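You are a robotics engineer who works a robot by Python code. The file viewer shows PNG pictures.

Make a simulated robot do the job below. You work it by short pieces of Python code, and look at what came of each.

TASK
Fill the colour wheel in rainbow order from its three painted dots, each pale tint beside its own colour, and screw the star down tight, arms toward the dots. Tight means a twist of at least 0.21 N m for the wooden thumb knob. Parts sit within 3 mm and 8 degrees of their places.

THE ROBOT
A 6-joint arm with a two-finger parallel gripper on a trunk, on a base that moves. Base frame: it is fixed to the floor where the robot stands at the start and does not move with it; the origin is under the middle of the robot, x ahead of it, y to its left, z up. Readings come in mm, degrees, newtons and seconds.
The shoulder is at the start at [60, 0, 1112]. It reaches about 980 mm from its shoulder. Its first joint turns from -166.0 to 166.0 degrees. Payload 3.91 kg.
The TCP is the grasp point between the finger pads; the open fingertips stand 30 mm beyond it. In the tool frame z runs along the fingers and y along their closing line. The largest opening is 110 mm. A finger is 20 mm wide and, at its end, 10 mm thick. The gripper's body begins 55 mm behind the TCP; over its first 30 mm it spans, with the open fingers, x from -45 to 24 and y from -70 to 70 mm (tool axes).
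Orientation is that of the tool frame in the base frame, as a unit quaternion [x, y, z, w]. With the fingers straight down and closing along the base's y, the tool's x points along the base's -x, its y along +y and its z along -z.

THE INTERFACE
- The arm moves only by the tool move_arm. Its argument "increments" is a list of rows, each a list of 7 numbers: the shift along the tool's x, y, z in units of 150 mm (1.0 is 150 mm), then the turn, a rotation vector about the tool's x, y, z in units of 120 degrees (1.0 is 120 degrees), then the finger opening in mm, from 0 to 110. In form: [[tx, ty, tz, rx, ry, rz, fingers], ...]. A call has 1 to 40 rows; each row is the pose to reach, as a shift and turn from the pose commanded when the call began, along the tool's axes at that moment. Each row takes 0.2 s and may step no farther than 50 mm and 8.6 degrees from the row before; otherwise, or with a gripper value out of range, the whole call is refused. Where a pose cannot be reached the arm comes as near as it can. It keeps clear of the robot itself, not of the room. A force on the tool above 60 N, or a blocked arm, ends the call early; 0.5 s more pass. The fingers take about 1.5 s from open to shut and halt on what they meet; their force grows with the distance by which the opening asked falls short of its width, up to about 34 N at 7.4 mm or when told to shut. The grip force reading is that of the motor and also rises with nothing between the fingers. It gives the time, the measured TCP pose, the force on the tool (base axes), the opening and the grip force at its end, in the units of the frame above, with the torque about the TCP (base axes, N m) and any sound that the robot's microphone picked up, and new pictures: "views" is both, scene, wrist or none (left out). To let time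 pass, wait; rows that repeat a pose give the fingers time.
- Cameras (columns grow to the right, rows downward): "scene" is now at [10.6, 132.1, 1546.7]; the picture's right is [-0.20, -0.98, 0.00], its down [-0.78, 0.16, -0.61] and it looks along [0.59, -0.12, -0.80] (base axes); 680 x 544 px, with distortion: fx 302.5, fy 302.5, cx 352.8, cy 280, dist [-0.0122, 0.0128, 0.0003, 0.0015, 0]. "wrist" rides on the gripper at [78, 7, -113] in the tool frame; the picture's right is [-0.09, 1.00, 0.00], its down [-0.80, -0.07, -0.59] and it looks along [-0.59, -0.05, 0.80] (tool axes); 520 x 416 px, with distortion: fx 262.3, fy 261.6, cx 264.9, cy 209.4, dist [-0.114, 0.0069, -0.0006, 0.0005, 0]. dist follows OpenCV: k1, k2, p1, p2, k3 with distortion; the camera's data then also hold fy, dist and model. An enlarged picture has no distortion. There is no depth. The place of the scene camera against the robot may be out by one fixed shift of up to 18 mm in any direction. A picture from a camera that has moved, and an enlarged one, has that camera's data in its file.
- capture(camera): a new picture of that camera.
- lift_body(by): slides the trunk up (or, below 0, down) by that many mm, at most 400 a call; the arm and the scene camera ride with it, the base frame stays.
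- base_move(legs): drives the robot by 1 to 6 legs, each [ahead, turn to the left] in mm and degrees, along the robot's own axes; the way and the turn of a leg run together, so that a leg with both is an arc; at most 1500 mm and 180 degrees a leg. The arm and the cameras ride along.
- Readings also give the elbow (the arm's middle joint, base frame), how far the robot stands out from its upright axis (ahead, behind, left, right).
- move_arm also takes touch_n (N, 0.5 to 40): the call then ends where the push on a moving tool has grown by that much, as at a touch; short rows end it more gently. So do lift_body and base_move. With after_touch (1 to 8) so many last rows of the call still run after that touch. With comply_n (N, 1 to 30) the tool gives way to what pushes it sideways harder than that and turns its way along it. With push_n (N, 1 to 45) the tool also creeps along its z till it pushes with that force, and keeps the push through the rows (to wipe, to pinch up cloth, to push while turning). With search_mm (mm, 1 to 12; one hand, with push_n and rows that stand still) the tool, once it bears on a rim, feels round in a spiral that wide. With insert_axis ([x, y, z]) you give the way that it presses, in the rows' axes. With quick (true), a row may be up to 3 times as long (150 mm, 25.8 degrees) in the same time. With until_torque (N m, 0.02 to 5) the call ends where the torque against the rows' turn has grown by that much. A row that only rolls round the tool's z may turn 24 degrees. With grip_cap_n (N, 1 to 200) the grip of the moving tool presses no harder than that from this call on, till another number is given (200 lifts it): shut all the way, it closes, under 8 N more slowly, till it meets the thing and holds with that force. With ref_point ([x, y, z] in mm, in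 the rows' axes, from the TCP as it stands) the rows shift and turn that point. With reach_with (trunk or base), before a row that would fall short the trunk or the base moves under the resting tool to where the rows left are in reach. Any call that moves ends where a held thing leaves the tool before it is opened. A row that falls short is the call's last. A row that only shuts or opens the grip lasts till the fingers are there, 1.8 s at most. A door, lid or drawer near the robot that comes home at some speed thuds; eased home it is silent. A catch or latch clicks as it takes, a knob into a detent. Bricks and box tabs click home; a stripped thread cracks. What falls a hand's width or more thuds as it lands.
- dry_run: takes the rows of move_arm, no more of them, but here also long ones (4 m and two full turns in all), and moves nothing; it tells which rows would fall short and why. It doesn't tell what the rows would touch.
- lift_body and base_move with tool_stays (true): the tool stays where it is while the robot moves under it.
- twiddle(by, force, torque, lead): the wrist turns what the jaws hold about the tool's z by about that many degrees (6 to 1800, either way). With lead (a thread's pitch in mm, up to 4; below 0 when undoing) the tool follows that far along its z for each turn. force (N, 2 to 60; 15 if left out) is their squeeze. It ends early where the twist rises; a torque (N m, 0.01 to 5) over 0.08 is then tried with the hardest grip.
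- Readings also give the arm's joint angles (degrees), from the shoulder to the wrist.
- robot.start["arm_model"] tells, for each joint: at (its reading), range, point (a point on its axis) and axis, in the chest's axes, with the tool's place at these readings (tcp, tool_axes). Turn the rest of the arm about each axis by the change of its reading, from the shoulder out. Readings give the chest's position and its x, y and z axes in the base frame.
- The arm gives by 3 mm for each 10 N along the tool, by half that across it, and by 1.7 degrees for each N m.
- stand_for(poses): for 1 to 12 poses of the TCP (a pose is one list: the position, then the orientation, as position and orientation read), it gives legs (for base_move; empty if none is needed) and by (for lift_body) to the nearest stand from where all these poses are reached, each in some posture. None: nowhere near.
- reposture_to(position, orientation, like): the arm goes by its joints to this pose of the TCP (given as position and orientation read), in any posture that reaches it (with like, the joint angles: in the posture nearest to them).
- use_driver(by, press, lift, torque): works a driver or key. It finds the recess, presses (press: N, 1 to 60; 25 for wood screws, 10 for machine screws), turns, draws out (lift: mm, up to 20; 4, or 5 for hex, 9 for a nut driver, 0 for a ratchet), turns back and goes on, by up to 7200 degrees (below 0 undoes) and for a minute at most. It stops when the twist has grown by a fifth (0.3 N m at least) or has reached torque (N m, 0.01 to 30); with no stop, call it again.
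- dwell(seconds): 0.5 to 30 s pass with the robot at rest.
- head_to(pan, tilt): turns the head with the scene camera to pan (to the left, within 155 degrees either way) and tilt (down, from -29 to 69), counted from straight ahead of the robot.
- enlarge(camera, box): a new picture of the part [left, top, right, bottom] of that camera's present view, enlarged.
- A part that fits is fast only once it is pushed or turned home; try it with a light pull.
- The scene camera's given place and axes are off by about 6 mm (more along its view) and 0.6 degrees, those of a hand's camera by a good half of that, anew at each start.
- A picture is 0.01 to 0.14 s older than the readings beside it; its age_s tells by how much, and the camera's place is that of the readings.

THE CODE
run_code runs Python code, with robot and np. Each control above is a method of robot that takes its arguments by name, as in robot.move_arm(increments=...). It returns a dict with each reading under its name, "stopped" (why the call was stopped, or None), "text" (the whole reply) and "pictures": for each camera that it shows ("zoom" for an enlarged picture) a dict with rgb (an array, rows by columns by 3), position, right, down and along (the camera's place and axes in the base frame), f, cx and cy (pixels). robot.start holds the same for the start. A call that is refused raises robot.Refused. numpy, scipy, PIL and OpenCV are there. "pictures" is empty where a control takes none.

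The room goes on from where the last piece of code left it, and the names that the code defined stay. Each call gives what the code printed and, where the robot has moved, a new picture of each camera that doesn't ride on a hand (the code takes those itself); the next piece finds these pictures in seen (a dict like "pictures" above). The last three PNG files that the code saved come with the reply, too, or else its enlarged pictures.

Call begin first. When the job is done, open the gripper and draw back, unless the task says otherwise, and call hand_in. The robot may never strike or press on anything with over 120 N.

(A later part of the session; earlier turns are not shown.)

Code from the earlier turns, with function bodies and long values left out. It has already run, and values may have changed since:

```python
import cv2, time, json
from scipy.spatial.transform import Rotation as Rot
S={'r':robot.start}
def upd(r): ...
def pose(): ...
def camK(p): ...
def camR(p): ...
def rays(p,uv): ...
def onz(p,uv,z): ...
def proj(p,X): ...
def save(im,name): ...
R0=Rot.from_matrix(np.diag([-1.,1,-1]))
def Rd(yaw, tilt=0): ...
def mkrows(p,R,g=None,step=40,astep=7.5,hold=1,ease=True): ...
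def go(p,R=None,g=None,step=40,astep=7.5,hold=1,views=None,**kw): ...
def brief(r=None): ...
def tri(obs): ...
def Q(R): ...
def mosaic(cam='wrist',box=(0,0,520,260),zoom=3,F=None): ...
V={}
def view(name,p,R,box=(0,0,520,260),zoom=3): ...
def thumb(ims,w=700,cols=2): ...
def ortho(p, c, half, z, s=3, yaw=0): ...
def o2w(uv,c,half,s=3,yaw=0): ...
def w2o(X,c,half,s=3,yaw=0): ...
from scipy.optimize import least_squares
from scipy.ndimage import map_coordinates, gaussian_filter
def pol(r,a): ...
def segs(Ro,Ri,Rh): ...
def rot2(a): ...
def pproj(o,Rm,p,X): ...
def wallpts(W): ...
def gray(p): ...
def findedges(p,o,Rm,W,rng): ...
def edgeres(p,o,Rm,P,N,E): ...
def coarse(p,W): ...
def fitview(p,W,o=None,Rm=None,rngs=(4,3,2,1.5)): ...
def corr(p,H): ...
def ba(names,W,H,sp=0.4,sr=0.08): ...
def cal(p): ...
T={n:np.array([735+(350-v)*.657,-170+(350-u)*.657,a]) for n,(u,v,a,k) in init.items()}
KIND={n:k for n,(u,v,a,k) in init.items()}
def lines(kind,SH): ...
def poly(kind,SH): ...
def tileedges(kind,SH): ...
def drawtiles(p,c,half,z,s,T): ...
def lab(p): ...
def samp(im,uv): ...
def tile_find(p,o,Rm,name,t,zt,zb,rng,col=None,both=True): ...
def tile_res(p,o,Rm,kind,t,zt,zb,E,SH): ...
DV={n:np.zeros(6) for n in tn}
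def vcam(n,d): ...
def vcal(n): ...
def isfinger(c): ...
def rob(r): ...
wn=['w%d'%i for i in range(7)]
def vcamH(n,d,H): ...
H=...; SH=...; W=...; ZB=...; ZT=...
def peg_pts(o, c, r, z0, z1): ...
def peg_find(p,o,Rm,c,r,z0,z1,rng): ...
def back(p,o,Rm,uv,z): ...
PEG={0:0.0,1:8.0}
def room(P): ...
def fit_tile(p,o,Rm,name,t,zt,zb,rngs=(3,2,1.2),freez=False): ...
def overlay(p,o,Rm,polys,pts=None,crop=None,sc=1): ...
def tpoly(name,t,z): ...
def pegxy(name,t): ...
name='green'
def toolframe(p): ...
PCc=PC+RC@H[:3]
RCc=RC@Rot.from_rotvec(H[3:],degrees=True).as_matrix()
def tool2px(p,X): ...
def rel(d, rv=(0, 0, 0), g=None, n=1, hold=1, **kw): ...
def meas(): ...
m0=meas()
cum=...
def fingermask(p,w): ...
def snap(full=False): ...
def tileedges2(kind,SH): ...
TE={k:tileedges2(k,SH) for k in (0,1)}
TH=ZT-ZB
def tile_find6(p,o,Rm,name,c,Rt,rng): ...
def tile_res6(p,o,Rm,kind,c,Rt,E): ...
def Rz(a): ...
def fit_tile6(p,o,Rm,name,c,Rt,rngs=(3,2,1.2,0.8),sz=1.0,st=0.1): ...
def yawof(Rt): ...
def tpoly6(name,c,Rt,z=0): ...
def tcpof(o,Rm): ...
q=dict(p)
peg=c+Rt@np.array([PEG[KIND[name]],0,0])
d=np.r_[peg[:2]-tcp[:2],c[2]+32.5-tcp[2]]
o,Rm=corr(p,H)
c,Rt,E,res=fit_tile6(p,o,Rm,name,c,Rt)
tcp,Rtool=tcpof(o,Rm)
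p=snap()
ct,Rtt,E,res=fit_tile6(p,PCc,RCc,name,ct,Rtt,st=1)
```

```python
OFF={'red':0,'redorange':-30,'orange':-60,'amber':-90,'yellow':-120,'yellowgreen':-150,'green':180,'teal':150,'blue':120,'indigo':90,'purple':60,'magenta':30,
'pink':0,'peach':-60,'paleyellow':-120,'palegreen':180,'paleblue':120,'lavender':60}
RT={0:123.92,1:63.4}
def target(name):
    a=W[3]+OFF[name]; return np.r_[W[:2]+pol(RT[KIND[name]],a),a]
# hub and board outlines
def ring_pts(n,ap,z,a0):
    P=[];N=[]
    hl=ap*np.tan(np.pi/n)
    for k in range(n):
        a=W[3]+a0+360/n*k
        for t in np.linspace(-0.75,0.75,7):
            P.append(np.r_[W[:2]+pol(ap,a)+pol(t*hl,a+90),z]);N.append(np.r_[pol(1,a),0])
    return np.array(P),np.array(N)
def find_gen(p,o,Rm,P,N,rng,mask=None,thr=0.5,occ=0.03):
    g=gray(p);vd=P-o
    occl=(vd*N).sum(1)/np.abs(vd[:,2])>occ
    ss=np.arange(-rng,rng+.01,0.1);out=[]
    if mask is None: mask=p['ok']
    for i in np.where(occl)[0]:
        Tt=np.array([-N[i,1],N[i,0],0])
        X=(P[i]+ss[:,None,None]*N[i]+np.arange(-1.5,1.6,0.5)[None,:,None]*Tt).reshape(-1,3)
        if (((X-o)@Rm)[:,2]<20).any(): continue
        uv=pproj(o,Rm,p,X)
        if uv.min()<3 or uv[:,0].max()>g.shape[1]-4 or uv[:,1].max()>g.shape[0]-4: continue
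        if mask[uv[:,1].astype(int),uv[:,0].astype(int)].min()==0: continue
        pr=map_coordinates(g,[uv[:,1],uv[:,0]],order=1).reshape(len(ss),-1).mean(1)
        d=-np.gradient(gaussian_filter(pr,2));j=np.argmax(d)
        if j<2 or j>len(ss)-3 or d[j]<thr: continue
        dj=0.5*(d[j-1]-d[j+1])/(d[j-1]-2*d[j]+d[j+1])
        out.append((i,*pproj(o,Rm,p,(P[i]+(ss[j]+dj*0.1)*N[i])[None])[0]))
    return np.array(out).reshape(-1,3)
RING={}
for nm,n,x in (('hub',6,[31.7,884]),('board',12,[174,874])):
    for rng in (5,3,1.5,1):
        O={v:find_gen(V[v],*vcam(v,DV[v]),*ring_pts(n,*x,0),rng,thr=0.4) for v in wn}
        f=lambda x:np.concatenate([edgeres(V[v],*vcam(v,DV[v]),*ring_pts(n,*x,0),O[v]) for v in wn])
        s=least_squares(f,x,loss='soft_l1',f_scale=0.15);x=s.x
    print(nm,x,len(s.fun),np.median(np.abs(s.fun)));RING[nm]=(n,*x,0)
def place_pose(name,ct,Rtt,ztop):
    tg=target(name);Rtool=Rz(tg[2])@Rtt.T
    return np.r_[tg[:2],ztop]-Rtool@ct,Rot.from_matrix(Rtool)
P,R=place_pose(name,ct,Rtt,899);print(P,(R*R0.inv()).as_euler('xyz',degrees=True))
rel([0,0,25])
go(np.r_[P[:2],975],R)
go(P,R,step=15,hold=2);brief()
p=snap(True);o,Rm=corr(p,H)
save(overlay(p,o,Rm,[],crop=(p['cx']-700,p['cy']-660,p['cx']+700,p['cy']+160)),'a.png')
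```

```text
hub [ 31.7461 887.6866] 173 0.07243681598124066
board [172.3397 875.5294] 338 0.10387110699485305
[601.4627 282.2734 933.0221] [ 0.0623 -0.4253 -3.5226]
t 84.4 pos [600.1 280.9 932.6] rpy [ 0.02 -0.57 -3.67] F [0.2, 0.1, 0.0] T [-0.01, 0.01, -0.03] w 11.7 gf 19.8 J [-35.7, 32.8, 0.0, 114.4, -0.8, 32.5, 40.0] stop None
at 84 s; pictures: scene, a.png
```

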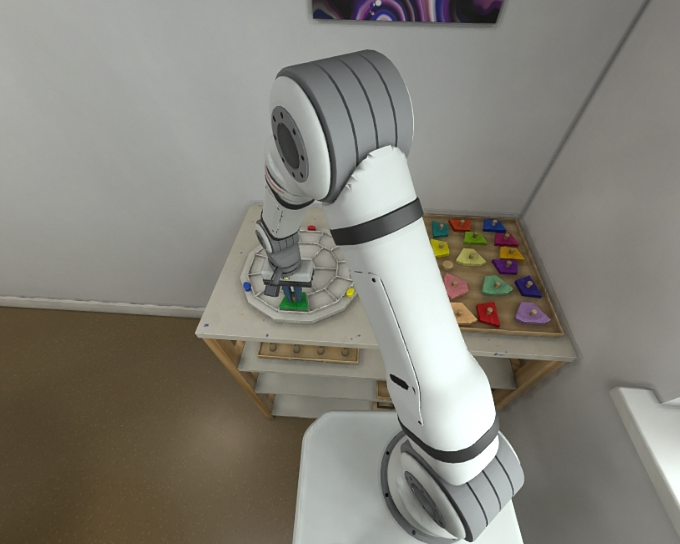

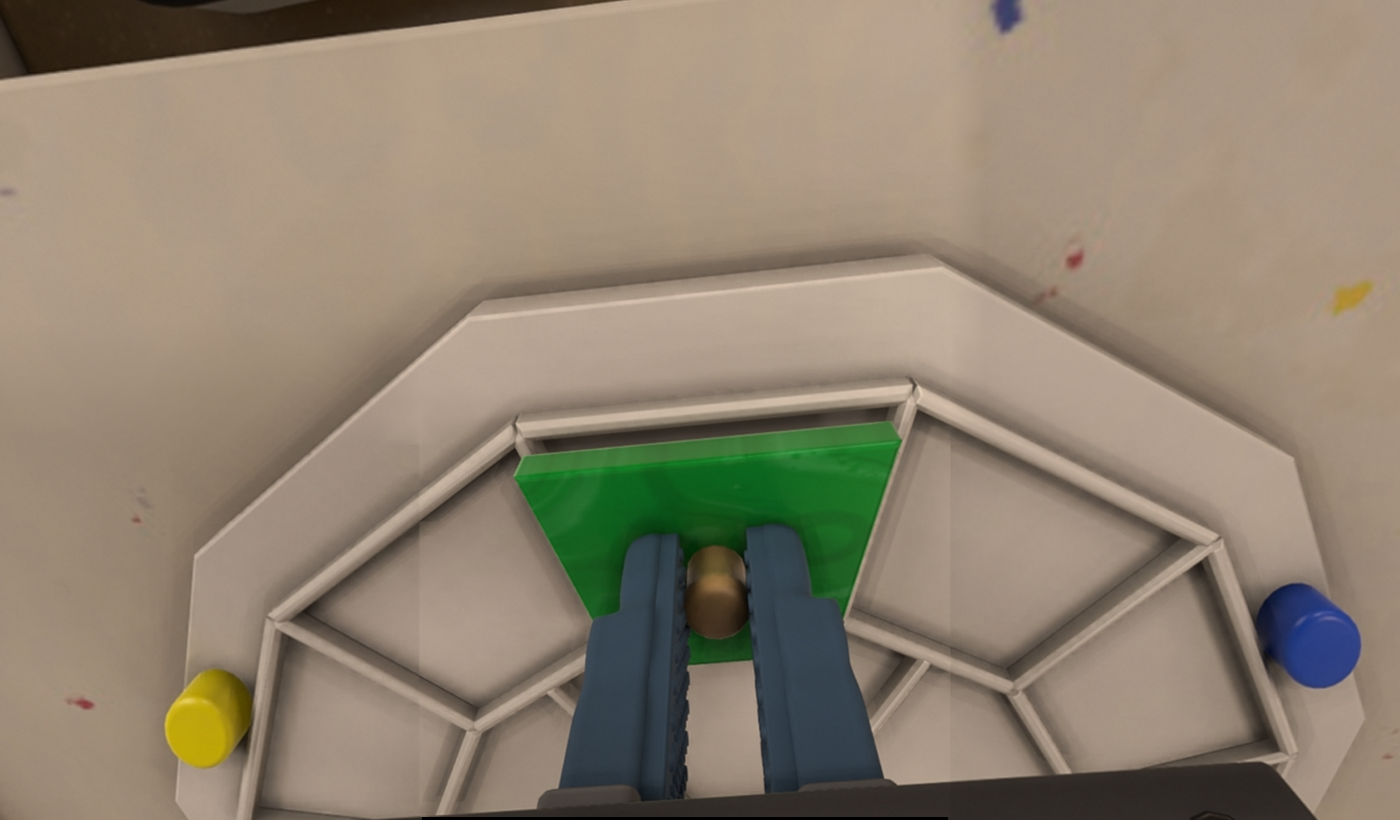

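```python
FILLED={}
ZF=875.5
def refpts():
    P=[];N=[]
    for a,b in segs(W[4],W[5],37):
        l=np.linalg.norm(b-a);d=(b-a)/l;n=np.array([-d[1],d[0]])
        for t in np.linspace(7/l,1-7/l,8):
            for sg in (1,-1): P.append(a+(b-a)*t+sg*n*W[6]);N.append(sg*n)
    R2=rot2(W[3]);P=np.array(P)@R2.T+W[:2];N=np.array(N)@R2.T
    P=np.c_[P,np.full(len(P),W[2])];N=np.c_[N,np.zeros(len(N))]
    for nm in RING:
        a,b=ring_pts(*RING[nm]);P=np.r_[P,a];N=np.r_[N,b]
    return P,N
REF=refpts()
def prism_mask(m,p,o,Rm,name,c,Rt,grow=0):
    X=np.r_[tpoly6(name,c,Rt),tpoly6(name,c,Rt,-TH)]
    pg=c+Rt@np.array([PEG[KIND[name]],0,0])
    Y=np.array([pg+np.r_[pol(7,a),z] for a in range(0,360,45) for z in (0,18)])
    for Z in (X,Y):
        if (((Z-o)@Rm)[:,2]<10).any(): continue
        q=np.clip(pproj(o,Rm,p,Z),-1e4,1e4);hl=cv2.convexHull(np.round(q).astype(np.int32))
        cv2.fillConvexPoly(m,hl,0)
        if grow: cv2.polylines(m,[hl],True,0,grow*2)
def fit_wheel(p,held=None,rngs=(3,2,1.2,0.9)):
    o0,R0m=corr(p,H);gray(p);tcp=tcpof(o0,R0m)[0];x=np.zeros(6)
    def mk(x):
        Rn=Rot.from_rotvec(x[3:],degrees=True).as_matrix();return tcp+Rn@(o0-tcp)+x[:3],Rn@R0m
    for rng in rngs:
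        m=p['mask']&p['ok']
        if held: prism_mask(m,p,PCc,RCc,*held,grow=3)
        for k,(c,Rt) in FILLED.items(): prism_mask(m,p,*mk(x),k,c,Rt,grow=2)
        E=find_gen(p,*mk(x),*REF,rng,m)
        f=lambda x:np.r_[rob(edgeres(p,*mk(x),*REF,E)/0.15)*0.5,x/np.array([1,1,1,.1,.1,.15])]
        s=least_squares(f,x);x=s.x
    sd=np.sqrt(np.diag(np.linalg.inv(s.jac.T@s.jac)))
    return *mk(x),E,edgeres(p,*mk(x),*REF,E),x,sd
def hover_meas(name,ct,Rtt,show=None):
    p=snap(True)
    ct2,Rtt2,Et,rt=fit_tile6(p,PCc,RCc,name,ct,Rtt,rngs=(1.5,1,0.7),sz=0.2,st=0.2)
    o,Rm,E,res,x,sd=fit_wheel(p,(name,ct2,Rtt2))
    tcp,Rtool=tcpof(o,Rm);c=tcp+Rtool@ct2;Rt=Rtool@Rtt2;tg=target(name)
    err=np.r_[tg[:2]-c[:2],(tg[2]-yawof(Rt)+180)%360-180]
    print(f' hover {name}: tile n={len(Et)} med={np.median(np.abs(rt)):.2f} slip={(ct2-ct).round(2)}; wheel n={len(E)} med={np.median(np.abs(res)):.2f} dx={x.round(2)} sd={sd[:3].round(2)}; top z={c[2]:.1f} tilt={np.degrees(Rt[:2,2]).round(2)} err={err.round(2)}')
    if show: save(overlay(p,o,Rm,[(tpoly6(name,c,Rt),(255,255,255))],np.r_[E[:,1:3],Et[:,1:3]],crop=(p['cx']-700,p['cy']-660,p['cx']+700,p['cy']+160),sc=0.75),show)
    S['p']=p
    return err,c,Rt,tcp,ct2,Rtt2
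err,c,Rt,tcp,ct,Rtt=hover_meas(name,ct,Rtt,'a.png')
```

```text
hover green: tile n=43 med=0.01 slip=[ 0.06 -0.04 -0.03]; wheel n=76 med=0.09 dx=[0.27 0.95 0.44 0.03 0.02 0.01] sd=[0.1  0.15 0.11]; top z=898.7 tilt=[-0.18  0.08] err=[0.14 1.84 0.09]
at 84 s; pictures: a.png
```

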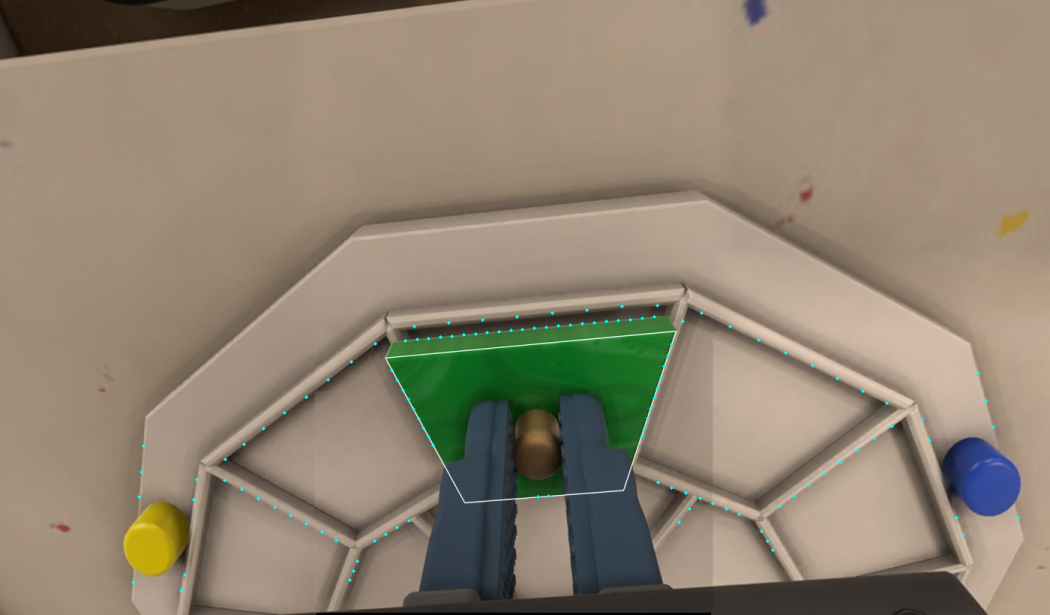

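```python
def correct(err,c,tcp,dz=0):
    # turn about the tile's centre
    d=np.r_[err[:2],dz]+(c-tcp)-Rz(err[2])@(c-tcp)
    rel(d,(0,0,err[2]),hold=1)
correct(err,c,tcp,-2)
err,c,Rt,tcp,ct,Rtt=hover_meas(name,ct,Rtt)
if np.abs(err[:2]).max()>0.4:
    correct(err,c,tcp,-1)
    err,c,Rt,tcp,ct,Rtt=hover_meas(name,ct,Rtt)
if np.abs(err[:2]).max()<0.5:
    rel([0,0,884-c[2]],n=8,hold=2,touch_n=5);brief()
    err,c,Rt,tcp,ct,Rtt=hover_meas(name,ct,Rtt,'a.png')
```

```text
hover green: tile n=43 med=0.01 slip=[-0.01  0.   -0.01]; wheel n=69 med=0.10 dx=[ 0.82  0.99  0.16  0.11  0.03 -0.06] sd=[0.11 0.17 0.11]; top z=896.9 tilt=[-0.23  0.15] err=[-0.89  0.38  0.14]
 hover green: tile n=43 med=0.01 slip=[ 0.05 -0.01 -0.02]; wheel n=69 med=0.09 dx=[ 1.87  0.9   0.29  0.05  0.02 -0.02] sd=[0.1  0.17 0.11]; top z=896.4 tilt=[-0.13  0.08] err=[0.2  0.3  0.08]
STOPPED stopped in row 8: the force on the tool changed by as much as was asked; the commanded pose now lies on the row's line, as far along as the tool got
t 87.9 pos [601.7 282.2 919.5] rpy [-0.1  -0.58 -3.44] F [-0.4, 0.1, 0.6] T [0.05, 0.02, -0.01] w 11.7 gf 19.4 J [-35.9, 34.4, 0.0, 114.1, -0.7, 31.2, 40.1] stop stopped in row 8: the force on the tool changed by as much as was asked; the commanded pose now lies on the row's line, as far along as the tool got
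 hover green: tile n=43 med=0.02 slip=[-0.55  0.02  0.25]; wheel n=70 med=0.08 dx=[ 0.55 -0.17  1.5   0.06 -0.04 -0.01] sd=[0.1 0.1 0.1]; top z=886.3 tilt=[-0.26  0.05] err=[-1.01 -0.7   0.04]
at 88 s; pictures: scene, a.png
```

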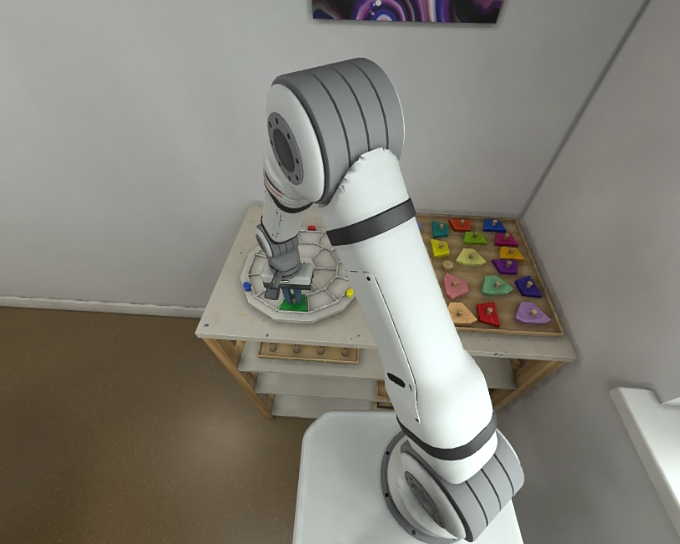

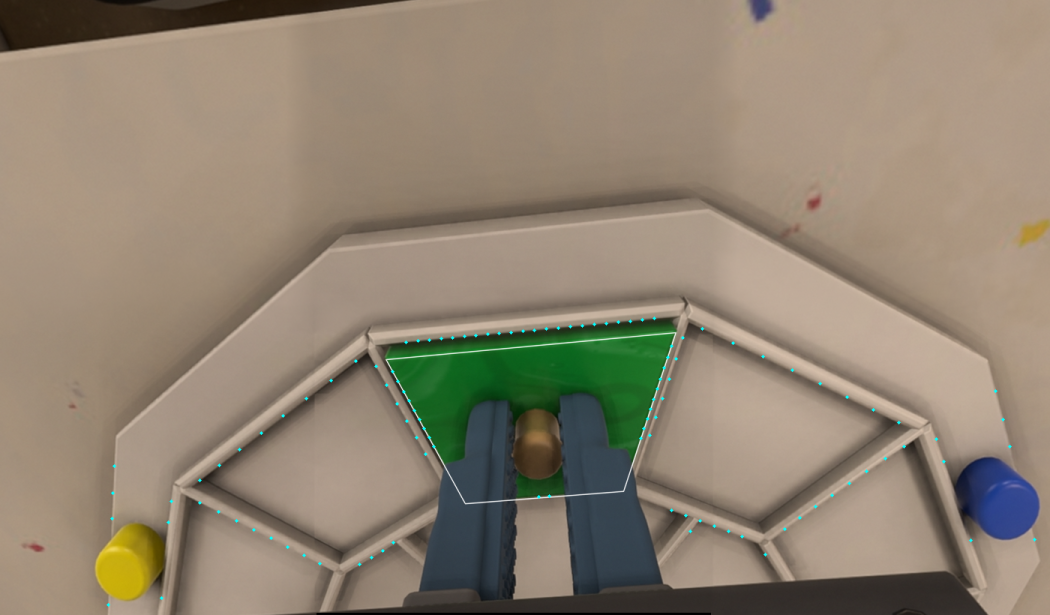

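```python
def fit_placed(p,o,Rm,name):
    # top-face edges that face away from the camera only (the others are hidden by the walls)
    tg=target(name);c0=np.r_[tg[:2],886.2];x=np.zeros(3)
    mk=lambda x:(c0+np.r_[x[:2],0],Rz(tg[2]+x[2]))
    for rng in (2,1.2,0.8):
        E=tile_find6(p,o,Rm,name,*mk(x),rng);E=E[E[:,3]>0]
        x=least_squares(lambda x:np.r_[rob(tile_res6(p,o,Rm,KIND[name],*mk(x),E)/0.1)*0.6,x/1.5],x).x
    return *mk(x),E,tile_res6(p,o,Rm,KIND[name],*mk(x),E),x
def release(name,show='a.png'):
    rel([0,0,0],g=26,hold=1)
    rel([0,0,45],n=3,hold=1)
    tg=target(name);FILLED[name]=(np.r_[tg[:2],886.2],Rz(tg[2]))
    p=snap(True);o,Rm,E,res,x,sd=fit_wheel(p)
    c,Rt,Et,rt,xx=fit_placed(p,o,Rm,name)
    print(f' placed {name}: off={xx.round(2)} n={len(Et)} med={np.median(np.abs(rt)):.2f} wheel n={len(E)} dx={x.round(2)}')
    im=overlay(p,o,Rm,[(tpoly6(name,c,Rt),(255,255,255))],np.r_[E[:,1:3]],crop=(p['cx']-600,p['cy']-600,p['cx']+600,p['cy']+160),sc=0.75)
    if show: save(im,show)
    return im
_=release(name);brief()
```

```text
placed green: off=[0.73 0.67 0.04] n=32 med=0.13 wheel n=101 dx=[ 1.83  1.21  0.56 -0.03 -0.01 -0.04]
t 89.6 pos [600.  281.8 965.9] rpy [-0.1  -0.58 -3.44] F [-0.5, -0.7, 0.6] T [0.01, 0.0, -0.01] w 26.1 gf 0.0 J [-35.9, 29.2, 0.0, 113.6, -0.6, 36.8, 39.9] stop None
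at 90 s; pictures: scene, a.png
```

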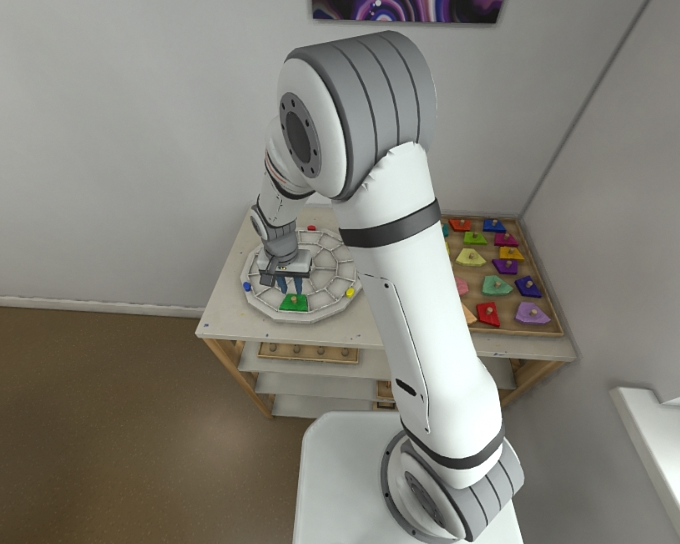

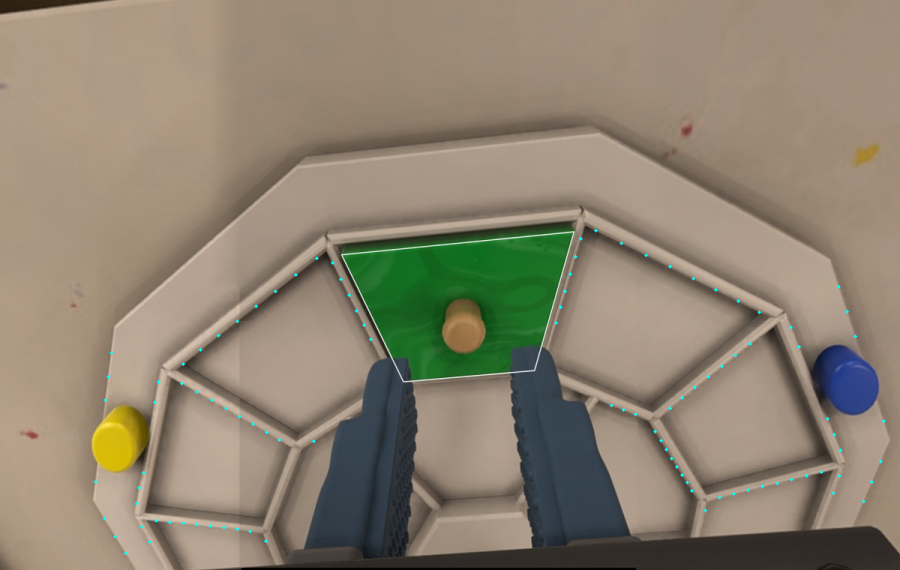

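```python
PSI={'paleblue':15,'pink':30,'peach':-30,'paleyellow':-3.6,'palegreen':-3.6,'lavender':10,'red':-30,'redorange':-3.6,'orange':15,'amber':-10,'yellow':-60,'yellowgreen':-3.6,'teal':-3.6,'blue':-3.6,'indigo':-93.6,'purple':-3.6,'magenta':25}
def curyaw(): return (pose()[1]*R0.inv()).as_euler('zyx',degrees=True)[0]
def travel(P,R,g=None):
    y0=curyaw();y1=(R*R0.inv()).as_euler('zyx',degrees=True)[0]
    if abs(y1-y0)>150:
        r=go((pose()[0]+np.array(P))/2,Rd((y0+y1)/2),g=g,hold=0)
        assert not r['stopped']
    r=go(P,R,g=g);assert not r['stopped']
    assert np.linalg.norm(pose()[0]-P)<5,pose()[0]
FILLED['green']=(np.r_[target('green')[:2]+[0.6,0.6],886.2],Rz(target('green')[2]))
def fit_wheel(p,held=None,rngs=(3,2,1.2,0.9),skip=None):
    o0,R0m=corr(p,H);gray(p);tcp=tcpof(o0,R0m)[0];x=np.zeros(6)
    def mk(x):
        Rn=Rot.from_rotvec(x[3:],degrees=True).as_matrix();return tcp+Rn@(o0-tcp)+x[:3],Rn@R0m
    lab(p)
    mh=p['mask'].copy()
    if held: prism_mask(mh,p,PCc,RCc,*held,grow=3)
    q=dict(p);q['mask']=mh
    for rng in rngs:
        m=mh&p['ok']
        for k,(c,Rt) in FILLED.items(): prism_mask(m,p,*mk(x),k,c,Rt,grow=2)
        E=find_gen(p,*mk(x),*REF,rng,m)
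        ET={}
        for k,(c,Rt) in FILLED.items():
            if k==skip: continue
            o,Rm=mk(x)
            if (((tpoly6(k,c,Rt)-o)@Rm)[:,2]<30).any(): continue
            e=tile_find6(q,o,Rm,k,c,Rt,min(rng,2));e=e[e[:,3]>0]
            # only edges that clearly hide what is behind them
            Pp,Nn=TE[KIND[k]];ol=Rt.T@(o-c);i=e[:,0].astype(int)
            e=e[((Pp[i]-ol[:2])*Nn[i]).sum(1)>15][::3]
            if len(e)>=3: ET[k]=e
        def f(x):
            cam=mk(x)
            return np.concatenate([rob(edgeres(p,*cam,*REF,E)/0.15)*0.5 if len(E) else [],x/np.array([1,1,1,.1,.1,.15])]+[rob(tile_res6(p,*cam,KIND[k],*FILLED[k],e)/0.25)*0.4 for k,e in ET.items()])
        s=least_squares(f,x);x=s.x
    sd=np.sqrt(np.diag(np.linalg.inv(s.jac.T@s.jac)));S['ET']=ET
    return *mk(x),E,edgeres(p,*mk(x),*REF,E),x,sd
def pick(name):
    t=T[name];pg=pegxy(name,t);R=Rd(PSI[name])
    if pose()[0][2]<975: rel([0,0,985-pose()[0][2]],hold=0,n=2)
    travel(np.r_[pg,985],R,g=30)
    r=go(np.r_[pg,930],R,step=25,hold=2);assert not r['stopped']
    p=snap();o,Rm=corr(p,H)
    c,Rt,E,res=fit_tile6(p,o,Rm,name,np.r_[t[:2],ZT],Rz(t[2]),sz=0.7)
    tcp,Rtool=tcpof(o,Rm);peg=c+Rt@np.array([PEG[KIND[name]],0,0])
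    d=np.r_[peg[:2]-tcp[:2],c[2]+35.6-tcp[2]]
    print(f'pick {name}: n={len(E)} med={np.median(np.abs(res)):.2f} vs survey {(c-np.r_[t[:2],ZT]).round(2)} {(yawof(Rt)-t[2]+180)%360-180:.2f} move {d.round(2)}')
    S['p']=p
    assert len(E)>20 and np.median(np.abs(res))<0.2 and np.abs(d[:2]).max()<4 and abs(c[2]-ZT)<2.5
    r=rel(d,n=3,hold=1,touch_n=6)
    ct,Rtt=Rtool.T@(c-tcp-d),Rtool.T@Rt
    r=rel([0,0,0],g=0,hold=2,grip_cap_n=25)
    assert 10<r['grip_width']<13.5,r['grip_width']
    rel([0,0,10],n=2,hold=0)
    r=rel([0,0,65],n=3,hold=2)
    p=snap();S['p']=p
    ct2,Rtt2,E,res=fit_tile6(p,PCc,RCc,name,ct,Rtt,sz=0.7,st=0.5)
    dr=Rot.from_matrix(Rtt2@Rtt.T).as_rotvec(degrees=True)
    print(f' held: w={r["grip_width"]} ct={ct2.round(2)} change={(ct2-ct).round(2)} rot={dr.round(2)} n={len(E)} med={np.median(np.abs(res)):.2f}')
    S['held']=(name,ct2,Rtt2)
    S['im_held']=overlay(p,PCc,RCc,[(tpoly6(name,ct2,Rtt2),(255,255,255))],E[:,1:3],crop=(p['cx']-300,p['cy']-400,p['cx']+300,p['cy']+50))
    assert len(E)>20 and np.median(np.abs(res))<0.15 and np.abs(dr[:2]).max()<2
def put():
    name,ct,Rtt=S['held']
    P,R=place_pose(name,ct,Rtt,901)
    travel(np.r_[P[:2],985],R)
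    r=go(P+[0,0,12],R,step=20,hold=0);assert not r['stopped']
    r=rel([0,0,-12],n=2,hold=1,touch_n=5);assert not r['stopped']
    for it in range(5):
        err,c,Rt,tcp,ct,Rtt=hover_meas(name,ct,Rtt)
        assert np.abs(err[:2]).max()<5 and abs(err[2])<3
        if np.abs(err[:2]).max()<0.45 and abs(err[2])<0.4 and c[2]<899.5: break
        correct(err*(1 if it==0 else 0.8),c,tcp,min(0,max(-4,(896.5 if it==0 else 895.3)-c[2])))
    assert np.abs(err[:2]).max()<0.8
    S['held']=(name,ct,Rtt)
    r=quiet_down(884-c[2],5)
    p=snap(True);S['p']=p
    o,Rm,E,res,x,sd=fit_wheel(p,(name,ct,Rtt));tcp,Rtool=tcpof(o,Rm);c=tcp+Rtool@ct
    print(f' down: stopped={bool(r["stopped"])} F={r["contact_force"]} top z={c[2]:.1f} off={(c[:2]-target(name)[:2]).round(2)}')
    assert c[2]<887.6,'not seated'
def quiet_down(dz,f):
    Rc=pose()[1];dp=Rc.inv().apply([0,0,dz]);n=int(max(2,abs(dz)/1.6))
    rows=[[float(x) for x in list(dp*k/n/150)+[0,0,0,S['g']]] for k in range(1,n+1)]
    return upd(robot.move_arm(increments=rows+[rows[-1]]*2,touch_n=f))
def release(name):
    rel([0,0,0],g=26,hold=1)
    rel([0,0,45],n=3,hold=1)
    tg=target(name);FILLED[name]=(np.r_[tg[:2],886.2],Rz(tg[2]))
    p=snap(True);o,Rm,E,res,x,sd=fit_wheel(p,skip=name)
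    c,Rt,Et,rt,xx=fit_placed(p,o,Rm,name)
    if np.abs(xx).max()<1.5: FILLED[name]=(c,Rt)
    print(f' placed {name}: off={xx.round(2)} n={len(Et)} med={np.median(np.abs(rt)):.2f} wheel n={len(E)} dx={x.round(2)}')
    S['held']=None
    return overlay(p,o,Rm,[(tpoly6(name,c,Rt),(255,255,255))],np.r_[E[:,1:3]],crop=(p['cx']-600,p['cy']-600,p['cx']+600,p['cy']+160),sc=0.75)
def do(names):
    ims=[]
    try:
        for n in names:
            pick(n);put();ims.append(release(n))
    finally:
        if ims: save(thumb(ims,700,2),'a.png')
t0=time.time();do(['palegreen']);print(time.time()-t0)
do(['paleyellow'])
```

```text
pick palegreen: n=4 med=0.00 vs survey [ 1.87 -1.8   0.03] -0.75 move [ -0.17  -0.47 -20.2 ]
Traceback (most recent call last):
  File "code32", line 104, in <module>
    t0=time.time();do(['palegreen']);print(time.time()-t0)
                   ~~^^^^^^^^^^^^^^^
  File "code32", line 101, in do
    pick(n);put();ims.append(release(n))
    ~~~~^^^
  File "code32", line 51, in pick
    assert len(E)>20 and np.median(np.abs(res))<0.2 and np.abs(d[:2]).max()<4 and abs(c[2]-ZT)<2.5
           ^^^^^^^^^^^^^^^^^^^^^^^^^^^^^^^^^^^^^^^^^^^^^^^^^^^^^^^^^^^^^^^^^^^^^^^^^^^^^^^^^^^^^^^
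AssertionError
at 96 s; pictures: scene, 261_zoom.png, 262_zoom.png, 263_zoom.png
```

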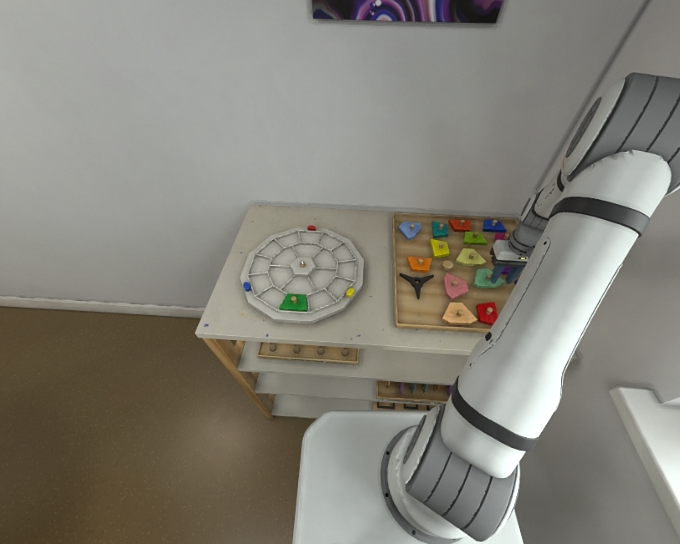

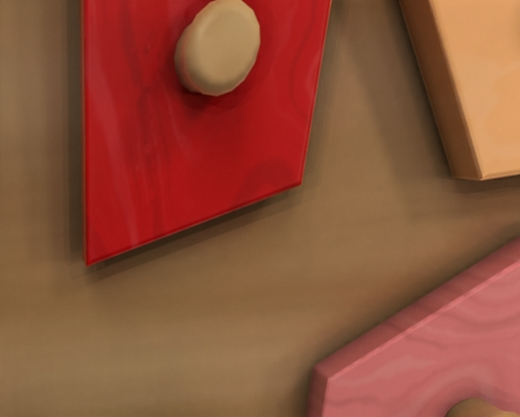

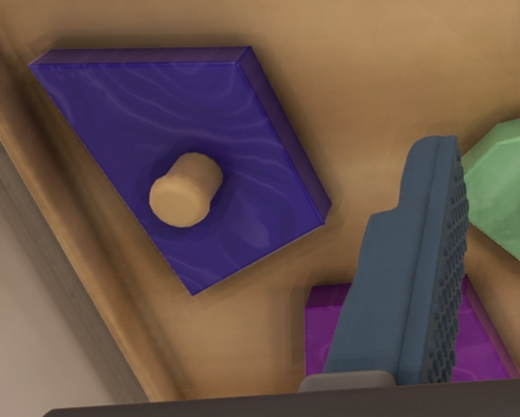

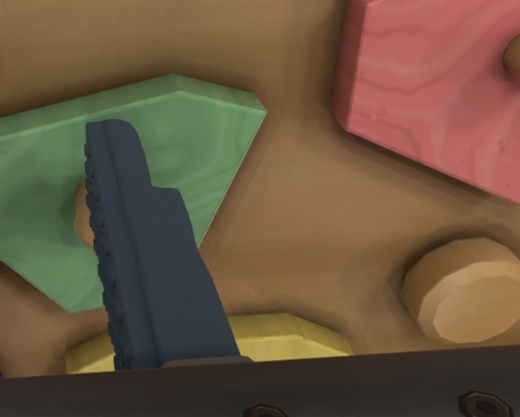

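```python
brief();print(S['r']['text']);print(pegxy('palegreen',T['palegreen']))
p=S['p'];o,Rm=corr(p,H);print(tcpof(o,Rm))
save(overlay(p,o,Rm,[(tpoly(k,T[k],ZT),(255,255,255)) for k in ('palegreen','red','pink','indigo')]),'a.png')
p=snap();o,Rm=corr(p,H);print(tcpof(o,Rm))
save(overlay(p,o,Rm,[(tpoly(k,T[k],ZT),(255,255,255)) for k in ('palegreen','red','pink','indigo')]),'b.png')
```

```text
t 95.6 pos [ 668.5 -273.   930.5] rpy [ 0.11  0.12 -3.44] F [0.0, 0.5, -0.2] T [0.03, -0.01, 0.01] w 30.0 gf 0.0 J [30.6, 38.2, 0.0, 103.6, 0.0, 38.4, -27.1] stop None
t: 95.6
position: [668.5, -273.0, 930.5]
orientation: [0.03, 1.0, 0.001, -0.001]
contact_force: [0.0, 0.5, -0.2]
mean force: [0.35, -0.47, -0.03]
ft_torque: [0.03, -0.01, 0.01]
grip_width: 30.0
gripper_force: 0.0
joint angles: [30.6, 38.2, 0.0, 103.6, 0.0, 38.4, -27.1]
elbow: [446.2, -141.8, 1403.7]
joints allow a turn about the tool's z of: [200.0, -140.0]
trunk travel left (down, up): [-537.0, 73.0]
robot x, y, heading: [146.4, -0.1, 0.1]
stands out: [581.0, 260.0, 263.0, 330.0]
chest position: [147.9, -0.2, 1111.5]
chest axes: [[1.0, -0.0001, -0.0002], [0.0001, 1.0, 0.0], [0.0002, 0.0, 1.0]]
head pan, tilt: [0.0, 52.0]
[ 667.7967 -270.7494]
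(array([ 669.829 , -271.9782,  930.4764]), array([[-0.9983,  0.0584, -0.0012],
       [ 0.0584,  0.9983,  0.0024],
       [ 0.0013,  0.0024, -1.    ]]))
(array([ 669.829 , -271.9782,  930.4764]), array([[-0.9983,  0.0584, -0.0012],
       [ 0.0584,  0.9983,  0.0024],
       [ 0.0013,  0.0024, -1.    ]]))
at 96 s; pictures: a.png, b.png
```

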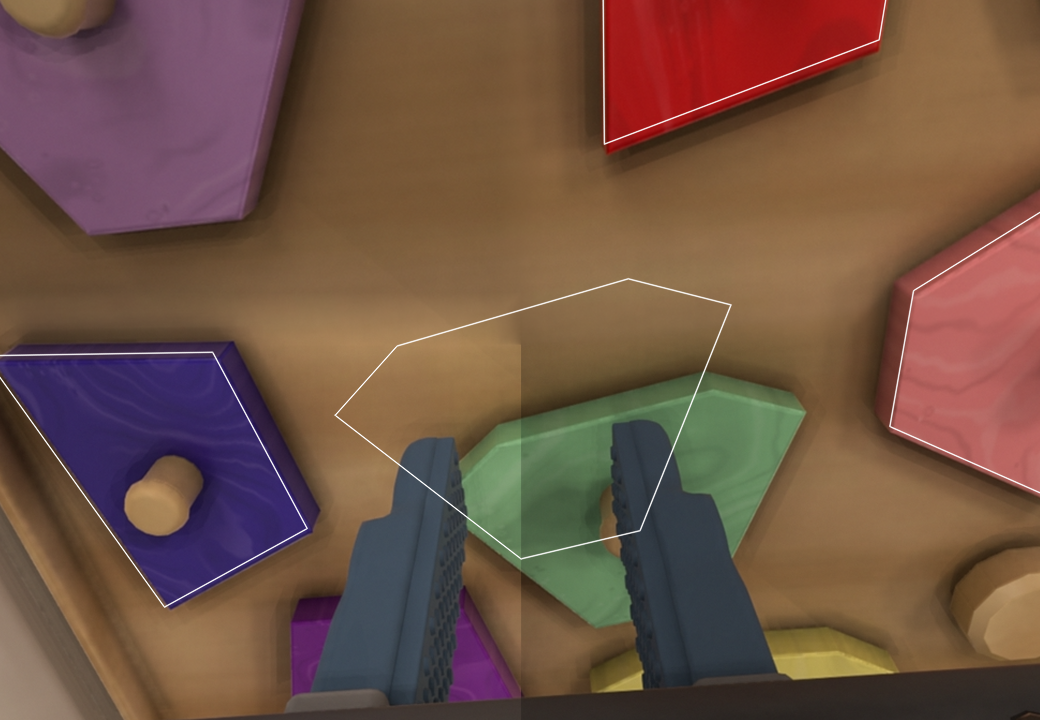

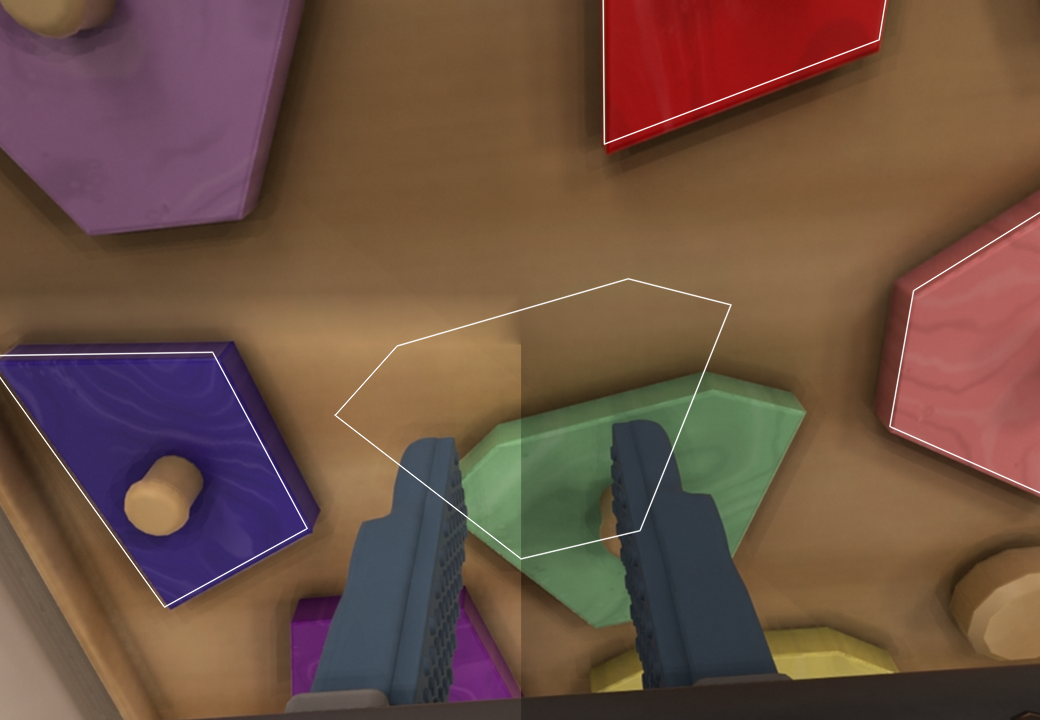

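```python
LOG=[]
def upd(r):
    S['r']=r;LOG.append(r['text'])
    for l in r['text'].split('\n'):
        if any(k in l.lower() for k in ('sound','heard','thud','click','crack','micro')): print('!!',l)
    return r
c0=[int(p['cx']-520),int(p['cy']-560)]
A=back(p,o,Rm,np.array([[712,391],[805,412],[628,279],[731,305]],float)+c0,ZT)
print(A)
T['palegreen'][:2]+=(A[:2].mean(0)-A[2:].mean(0))[:2]
rel([0,0,50],n=2)
go([730,-230,1060],Rd(-3.6,5),g=110,hold=4)
p=snap(True);o,Rm=corr(p,H)
c,Rt,E,res=fit_tile6(p,o,Rm,'palegreen',np.r_[T['palegreen'][:2],ZT],Rz(T['palegreen'][2]),rngs=(5,4,2,1.2),sz=0.3);print(c,yawof(Rt),len(E),np.median(np.abs(res)))
T['palegreen']=np.r_[c[:2],yawof(Rt)]
save(drawtiles(cal(p),(700,-200),(170,220),ZT,2.5,{k:v for k,v in T.items() if k not in FILLED}),'a.png')
```

```text
[[ 669.4384 -231.709   874.6483]
 [ 677.9419 -210.8188  874.6483]
 [ 641.829  -248.4362  874.6483]
 [ 650.5582 -227.5105  874.6483]]
[ 701.9834 -254.69    874.6864] -173.31350542669767 70 0.03590008866457772
at 99 s; pictures: scene, a.png
```

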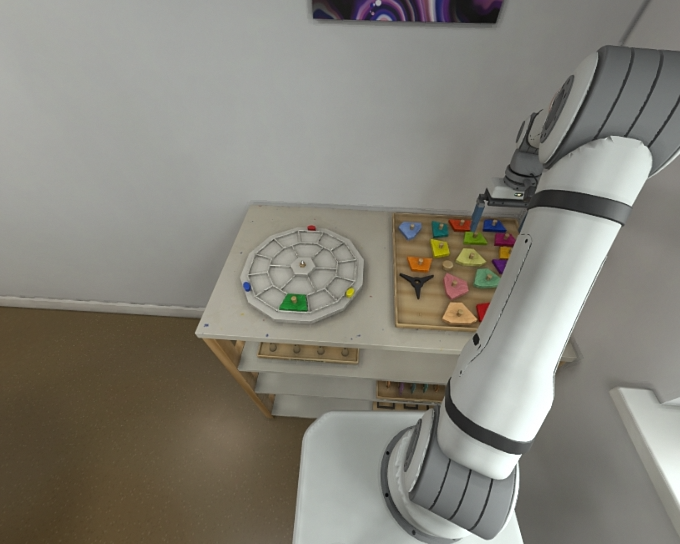

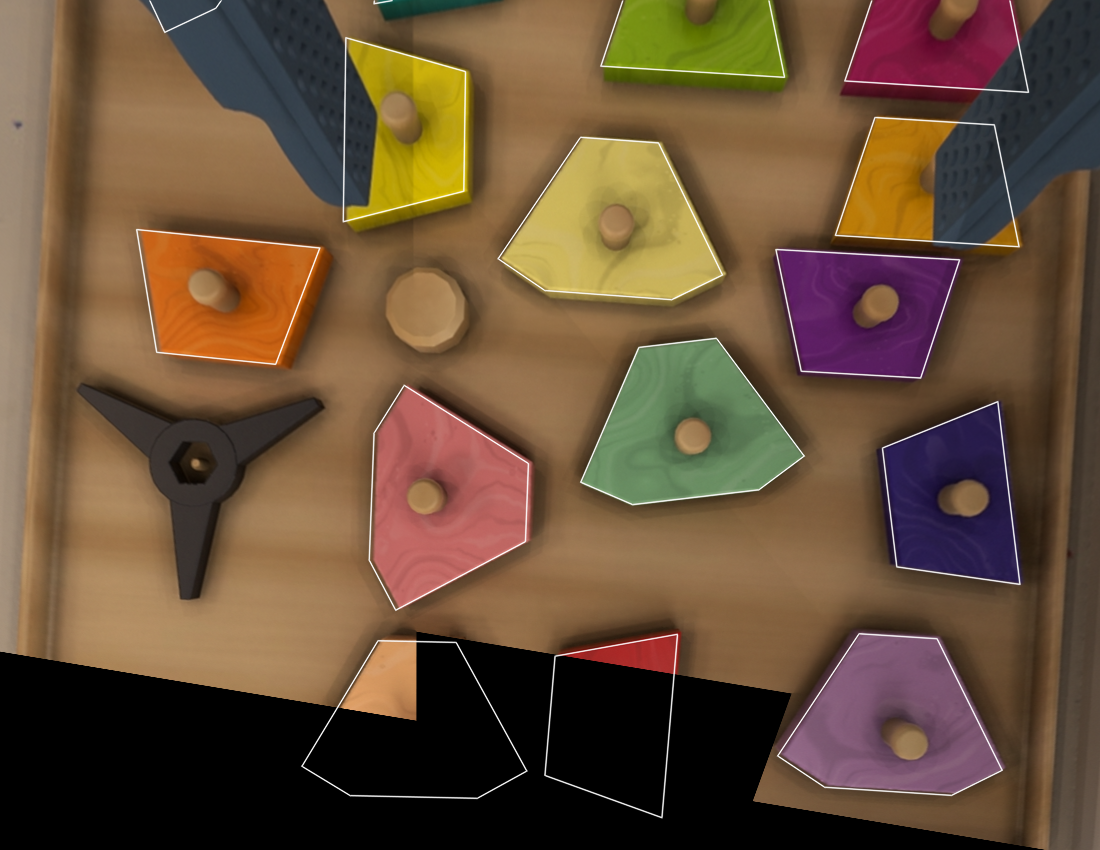

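```python
t0=time.time();do(['palegreen','paleyellow']);print(time.time()-t0)
```

```text
pick palegreen: n=50 med=0.03 vs survey [-0.2   0.53 -0.62] 0.19 move [ -0.31   2.19 -19.72]
 held: w=12.7 ct=[-8.05  1.25 36.03] change=[-0.43 -0.29  0.39] rot=[ 0.01  0.13 -0.1 ] n=46 med=0.02
 hover palegreen: tile n=46 med=0.02 slip=[-0.06  0.02  0.11]; wheel n=177 med=0.09 dx=[ 1.61  1.83  0.28  0.06 -0.01 -0.05] sd=[0.08 0.08 0.06]; top z=901.0 tilt=[-0.28  0.02] err=[-2.74 -0.83 -0.16]
 hover palegreen: tile n=46 med=0.02 slip=[ 0.02  0.01 -0.01]; wheel n=172 med=0.09 dx=[ 0.7   0.89 -0.5  -0.01  0.1  -0.04] sd=[0.08 0.07 0.06]; top z=897.3 tilt=[-0.32  0.03] err=[-0.28  0.29 -0.15]
 down: stopped=True F=[-0.5, -0.7, 2.5] top z=886.7 off=[ 0.2  -0.96]
 placed palegreen: off=[ 0.31 -0.92  0.09] n=27 med=0.07 wheel n=200 dx=[0.46 1.62 1.53 0.02 0.04 0.  ]
pick paleyellow: n=47 med=0.02 vs survey [ 0.08 -0.04  0.1 ] 0.05 move [  1.44   2.1  -19.73]
 held: w=12.0 ct=[-7.83 -0.32 35.85] change=[ 0.16 -0.03  0.25] rot=[-0.05  0.08  0.15] n=46 med=0.01
 hover paleyellow: tile n=46 med=0.01 slip=[ 0.07 -0.04 -0.02]; wheel n=146 med=0.08 dx=[-0.2  -0.05  0.12 -0.07 -0.07  0.13] sd=[0.09 0.09 0.06]; top z=901.6 tilt=[0.16 0.38] err=[0.45 0.87 0.15]
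 hover paleyellow: tile n=46 med=0.01 slip=[ 0.    0.01 -0.03]; wheel n=144 med=0.07 dx=[-0.34 -0.87  0.7  -0.01 -0.07 -0.06] sd=[0.09 0.08 0.06]; top z=898.5 tilt=[0.19 0.48] err=[ 0.15  0.61 -0.35]
 hover paleyellow: tile n=46 med=0.01 slip=[-0.03  0.01  0.02]; wheel n=127 med=0.06 dx=[ 0.07  1.   -0.78 -0.12 -0.11  0.02] sd=[0.09 0.08 0.07]; top z=895.1 tilt=[0.26 0.49] err=[0.06 0.65 0.1 ]
 hover paleyellow: tile n=46 med=0.01 slip=[0. 0. 0.]; wheel n=127 med=0.07 dx=[ 0.07  1.03 -0.84 -0.12 -0.12  0.  ] sd=[0.09 0.09 0.07]; top z=895.3 tilt=[0.25 0.49] err=[0.21 0.71 0.13]
 hover paleyellow: tile n=46 med=0.01 slip=[ 0.02 -0.01 -0.03]; wheel n=141 med=0.07 dx=[ 1.78  0.35  0.75 -0.06 -0.01  0.01] sd=[0.09 0.08 0.06]; top z=896.1 tilt=[0.27 0.56] err=[ 0.1  -0.49 -0.34]
 down: stopped=True F=[0.2, 0.0, 1.5] top z=886.8 off=[-0.31  0.56]
 placed paleyellow: off=[-0.01  0.9  -0.04] n=26 med=0.07 wheel n=165 dx=[-0.28  1.4  -0.37  0.04 -0.03 -0.02]
125.21832752227783
at 139 s; pictures: scene, a.png
```

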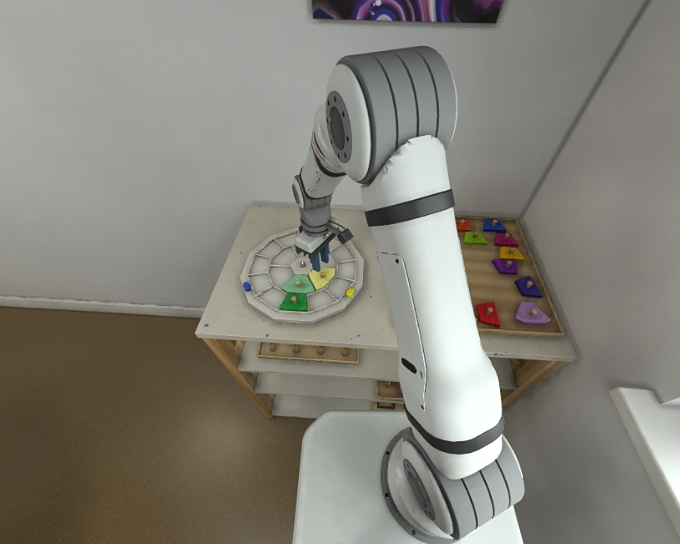

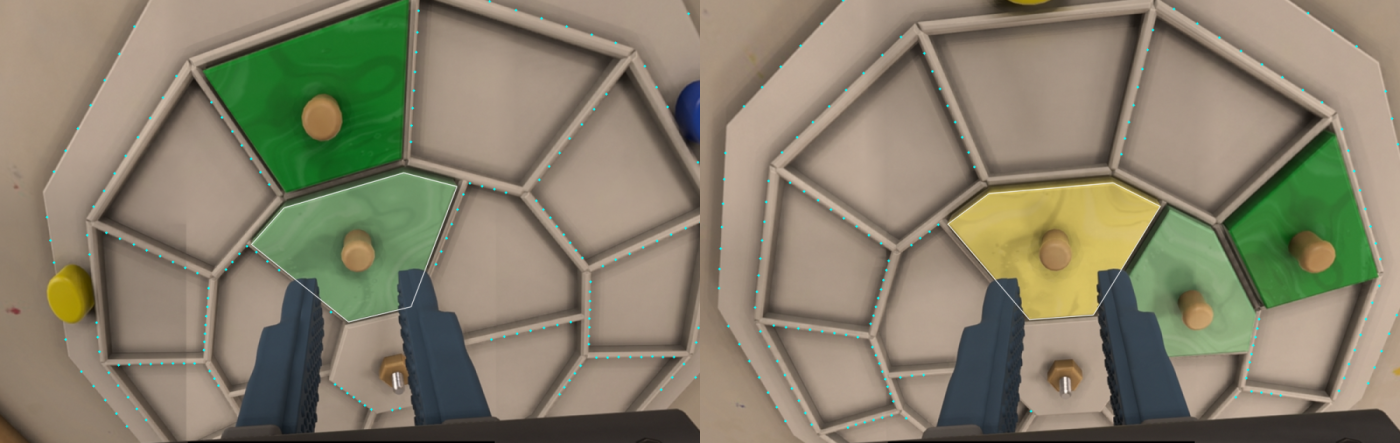

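```python
def put():
    name,ct,Rtt=S['held']
    P,R=place_pose(name,ct,Rtt,901)
    travel(np.r_[P[:2],985],R)
    r=go(P+[0,0,12],R,step=20,hold=0);assert not r['stopped']
    r=rel([0,0,-12],n=2,hold=1,touch_n=5);assert not r['stopped']
    put2()
def put2():
    name,ct,Rtt=S['held']
    for it in range(5):
        err,c,Rt,tcp,ct,Rtt=hover_meas(name,ct,Rtt)
        assert np.abs(err[:2]).max()<5 and abs(err[2])<3
        if np.linalg.norm(err[:2])<(0.6 if it<2 else 0.75) and abs(err[2])<0.5 and c[2]<899.9: break
        if it==4: break
        correct(err*(1 if it==0 else 0.9),c,tcp,min(0,max(-4,(897 if it==0 else 895.5)-c[2])))
    assert np.abs(err[:2]).max()<0.9
    S['held']=(name,ct,Rtt)
    r=quiet_down(884-c[2],5)
    p=snap(True);S['p']=p
    o,Rm,E,res,x,sd=fit_wheel(p,(name,ct,Rtt));tcp,Rtool=tcpof(o,Rm);c=tcp+Rtool@ct
    print(f' down: stopped={bool(r["stopped"])} F={r["contact_force"]} top z={c[2]:.1f} off={(c[:2]-target(name)[:2]).round(2)}')
    assert c[2]<887.6,'not seated'
do(['peach','pink'])
```

```text
pick peach: n=48 med=0.02 vs survey [-0.22 -0.65 -0.48] -0.05 move [ -1.38  -1.93 -21.  ]
 held: w=12.7 ct=[-6.64  3.57 36.34] change=[ 0.32 -0.04  0.71] rot=[-0.19  0.2  -0.18] n=49 med=0.02
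 hover peach: tile n=49 med=0.03 slip=[0.04 0.02 0.01]; wheel n=135 med=0.04 dx=[-1.25  0.51 -0.28 -0.02 -0.11  0.05] sd=[0.09 0.08 0.06]; top z=901.7 tilt=[-0.34  0.14] err=[ 0.39  0.3  -0.31]
 hover peach: tile n=49 med=0.02 slip=[ 0.02  0.05 -0.03]; wheel n=128 med=0.04 dx=[-0.84  0.12 -0.18 -0.08 -0.08  0.03] sd=[0.09 0.08 0.06]; top z=897.5 tilt=[-0.33  0.08] err=[-0.03  0.21  0.22]
 down: stopped=True F=[-1.1, 2.7, 1.4] top z=890.0 off=[-0.01  0.36]
Traceback (most recent call last):
  File "code36", line 24, in <module>
    do(['peach','pink'])
    ~~^^^^^^^^^^^^^^^^^^
  File "code32", line 101, in do
    pick(n);put();ims.append(release(n))
            ~~~^^
  File "code36", line 8, in put
    put2()
    ~~~~^^
  File "code36", line 23, in put2
    assert c[2]<887.6,'not seated'
           ^^^^^^^^^^
AssertionError: not seated
at 158 s; pictures: scene, 427_zoom.png, 428_zoom.png, 429_zoom.png
```

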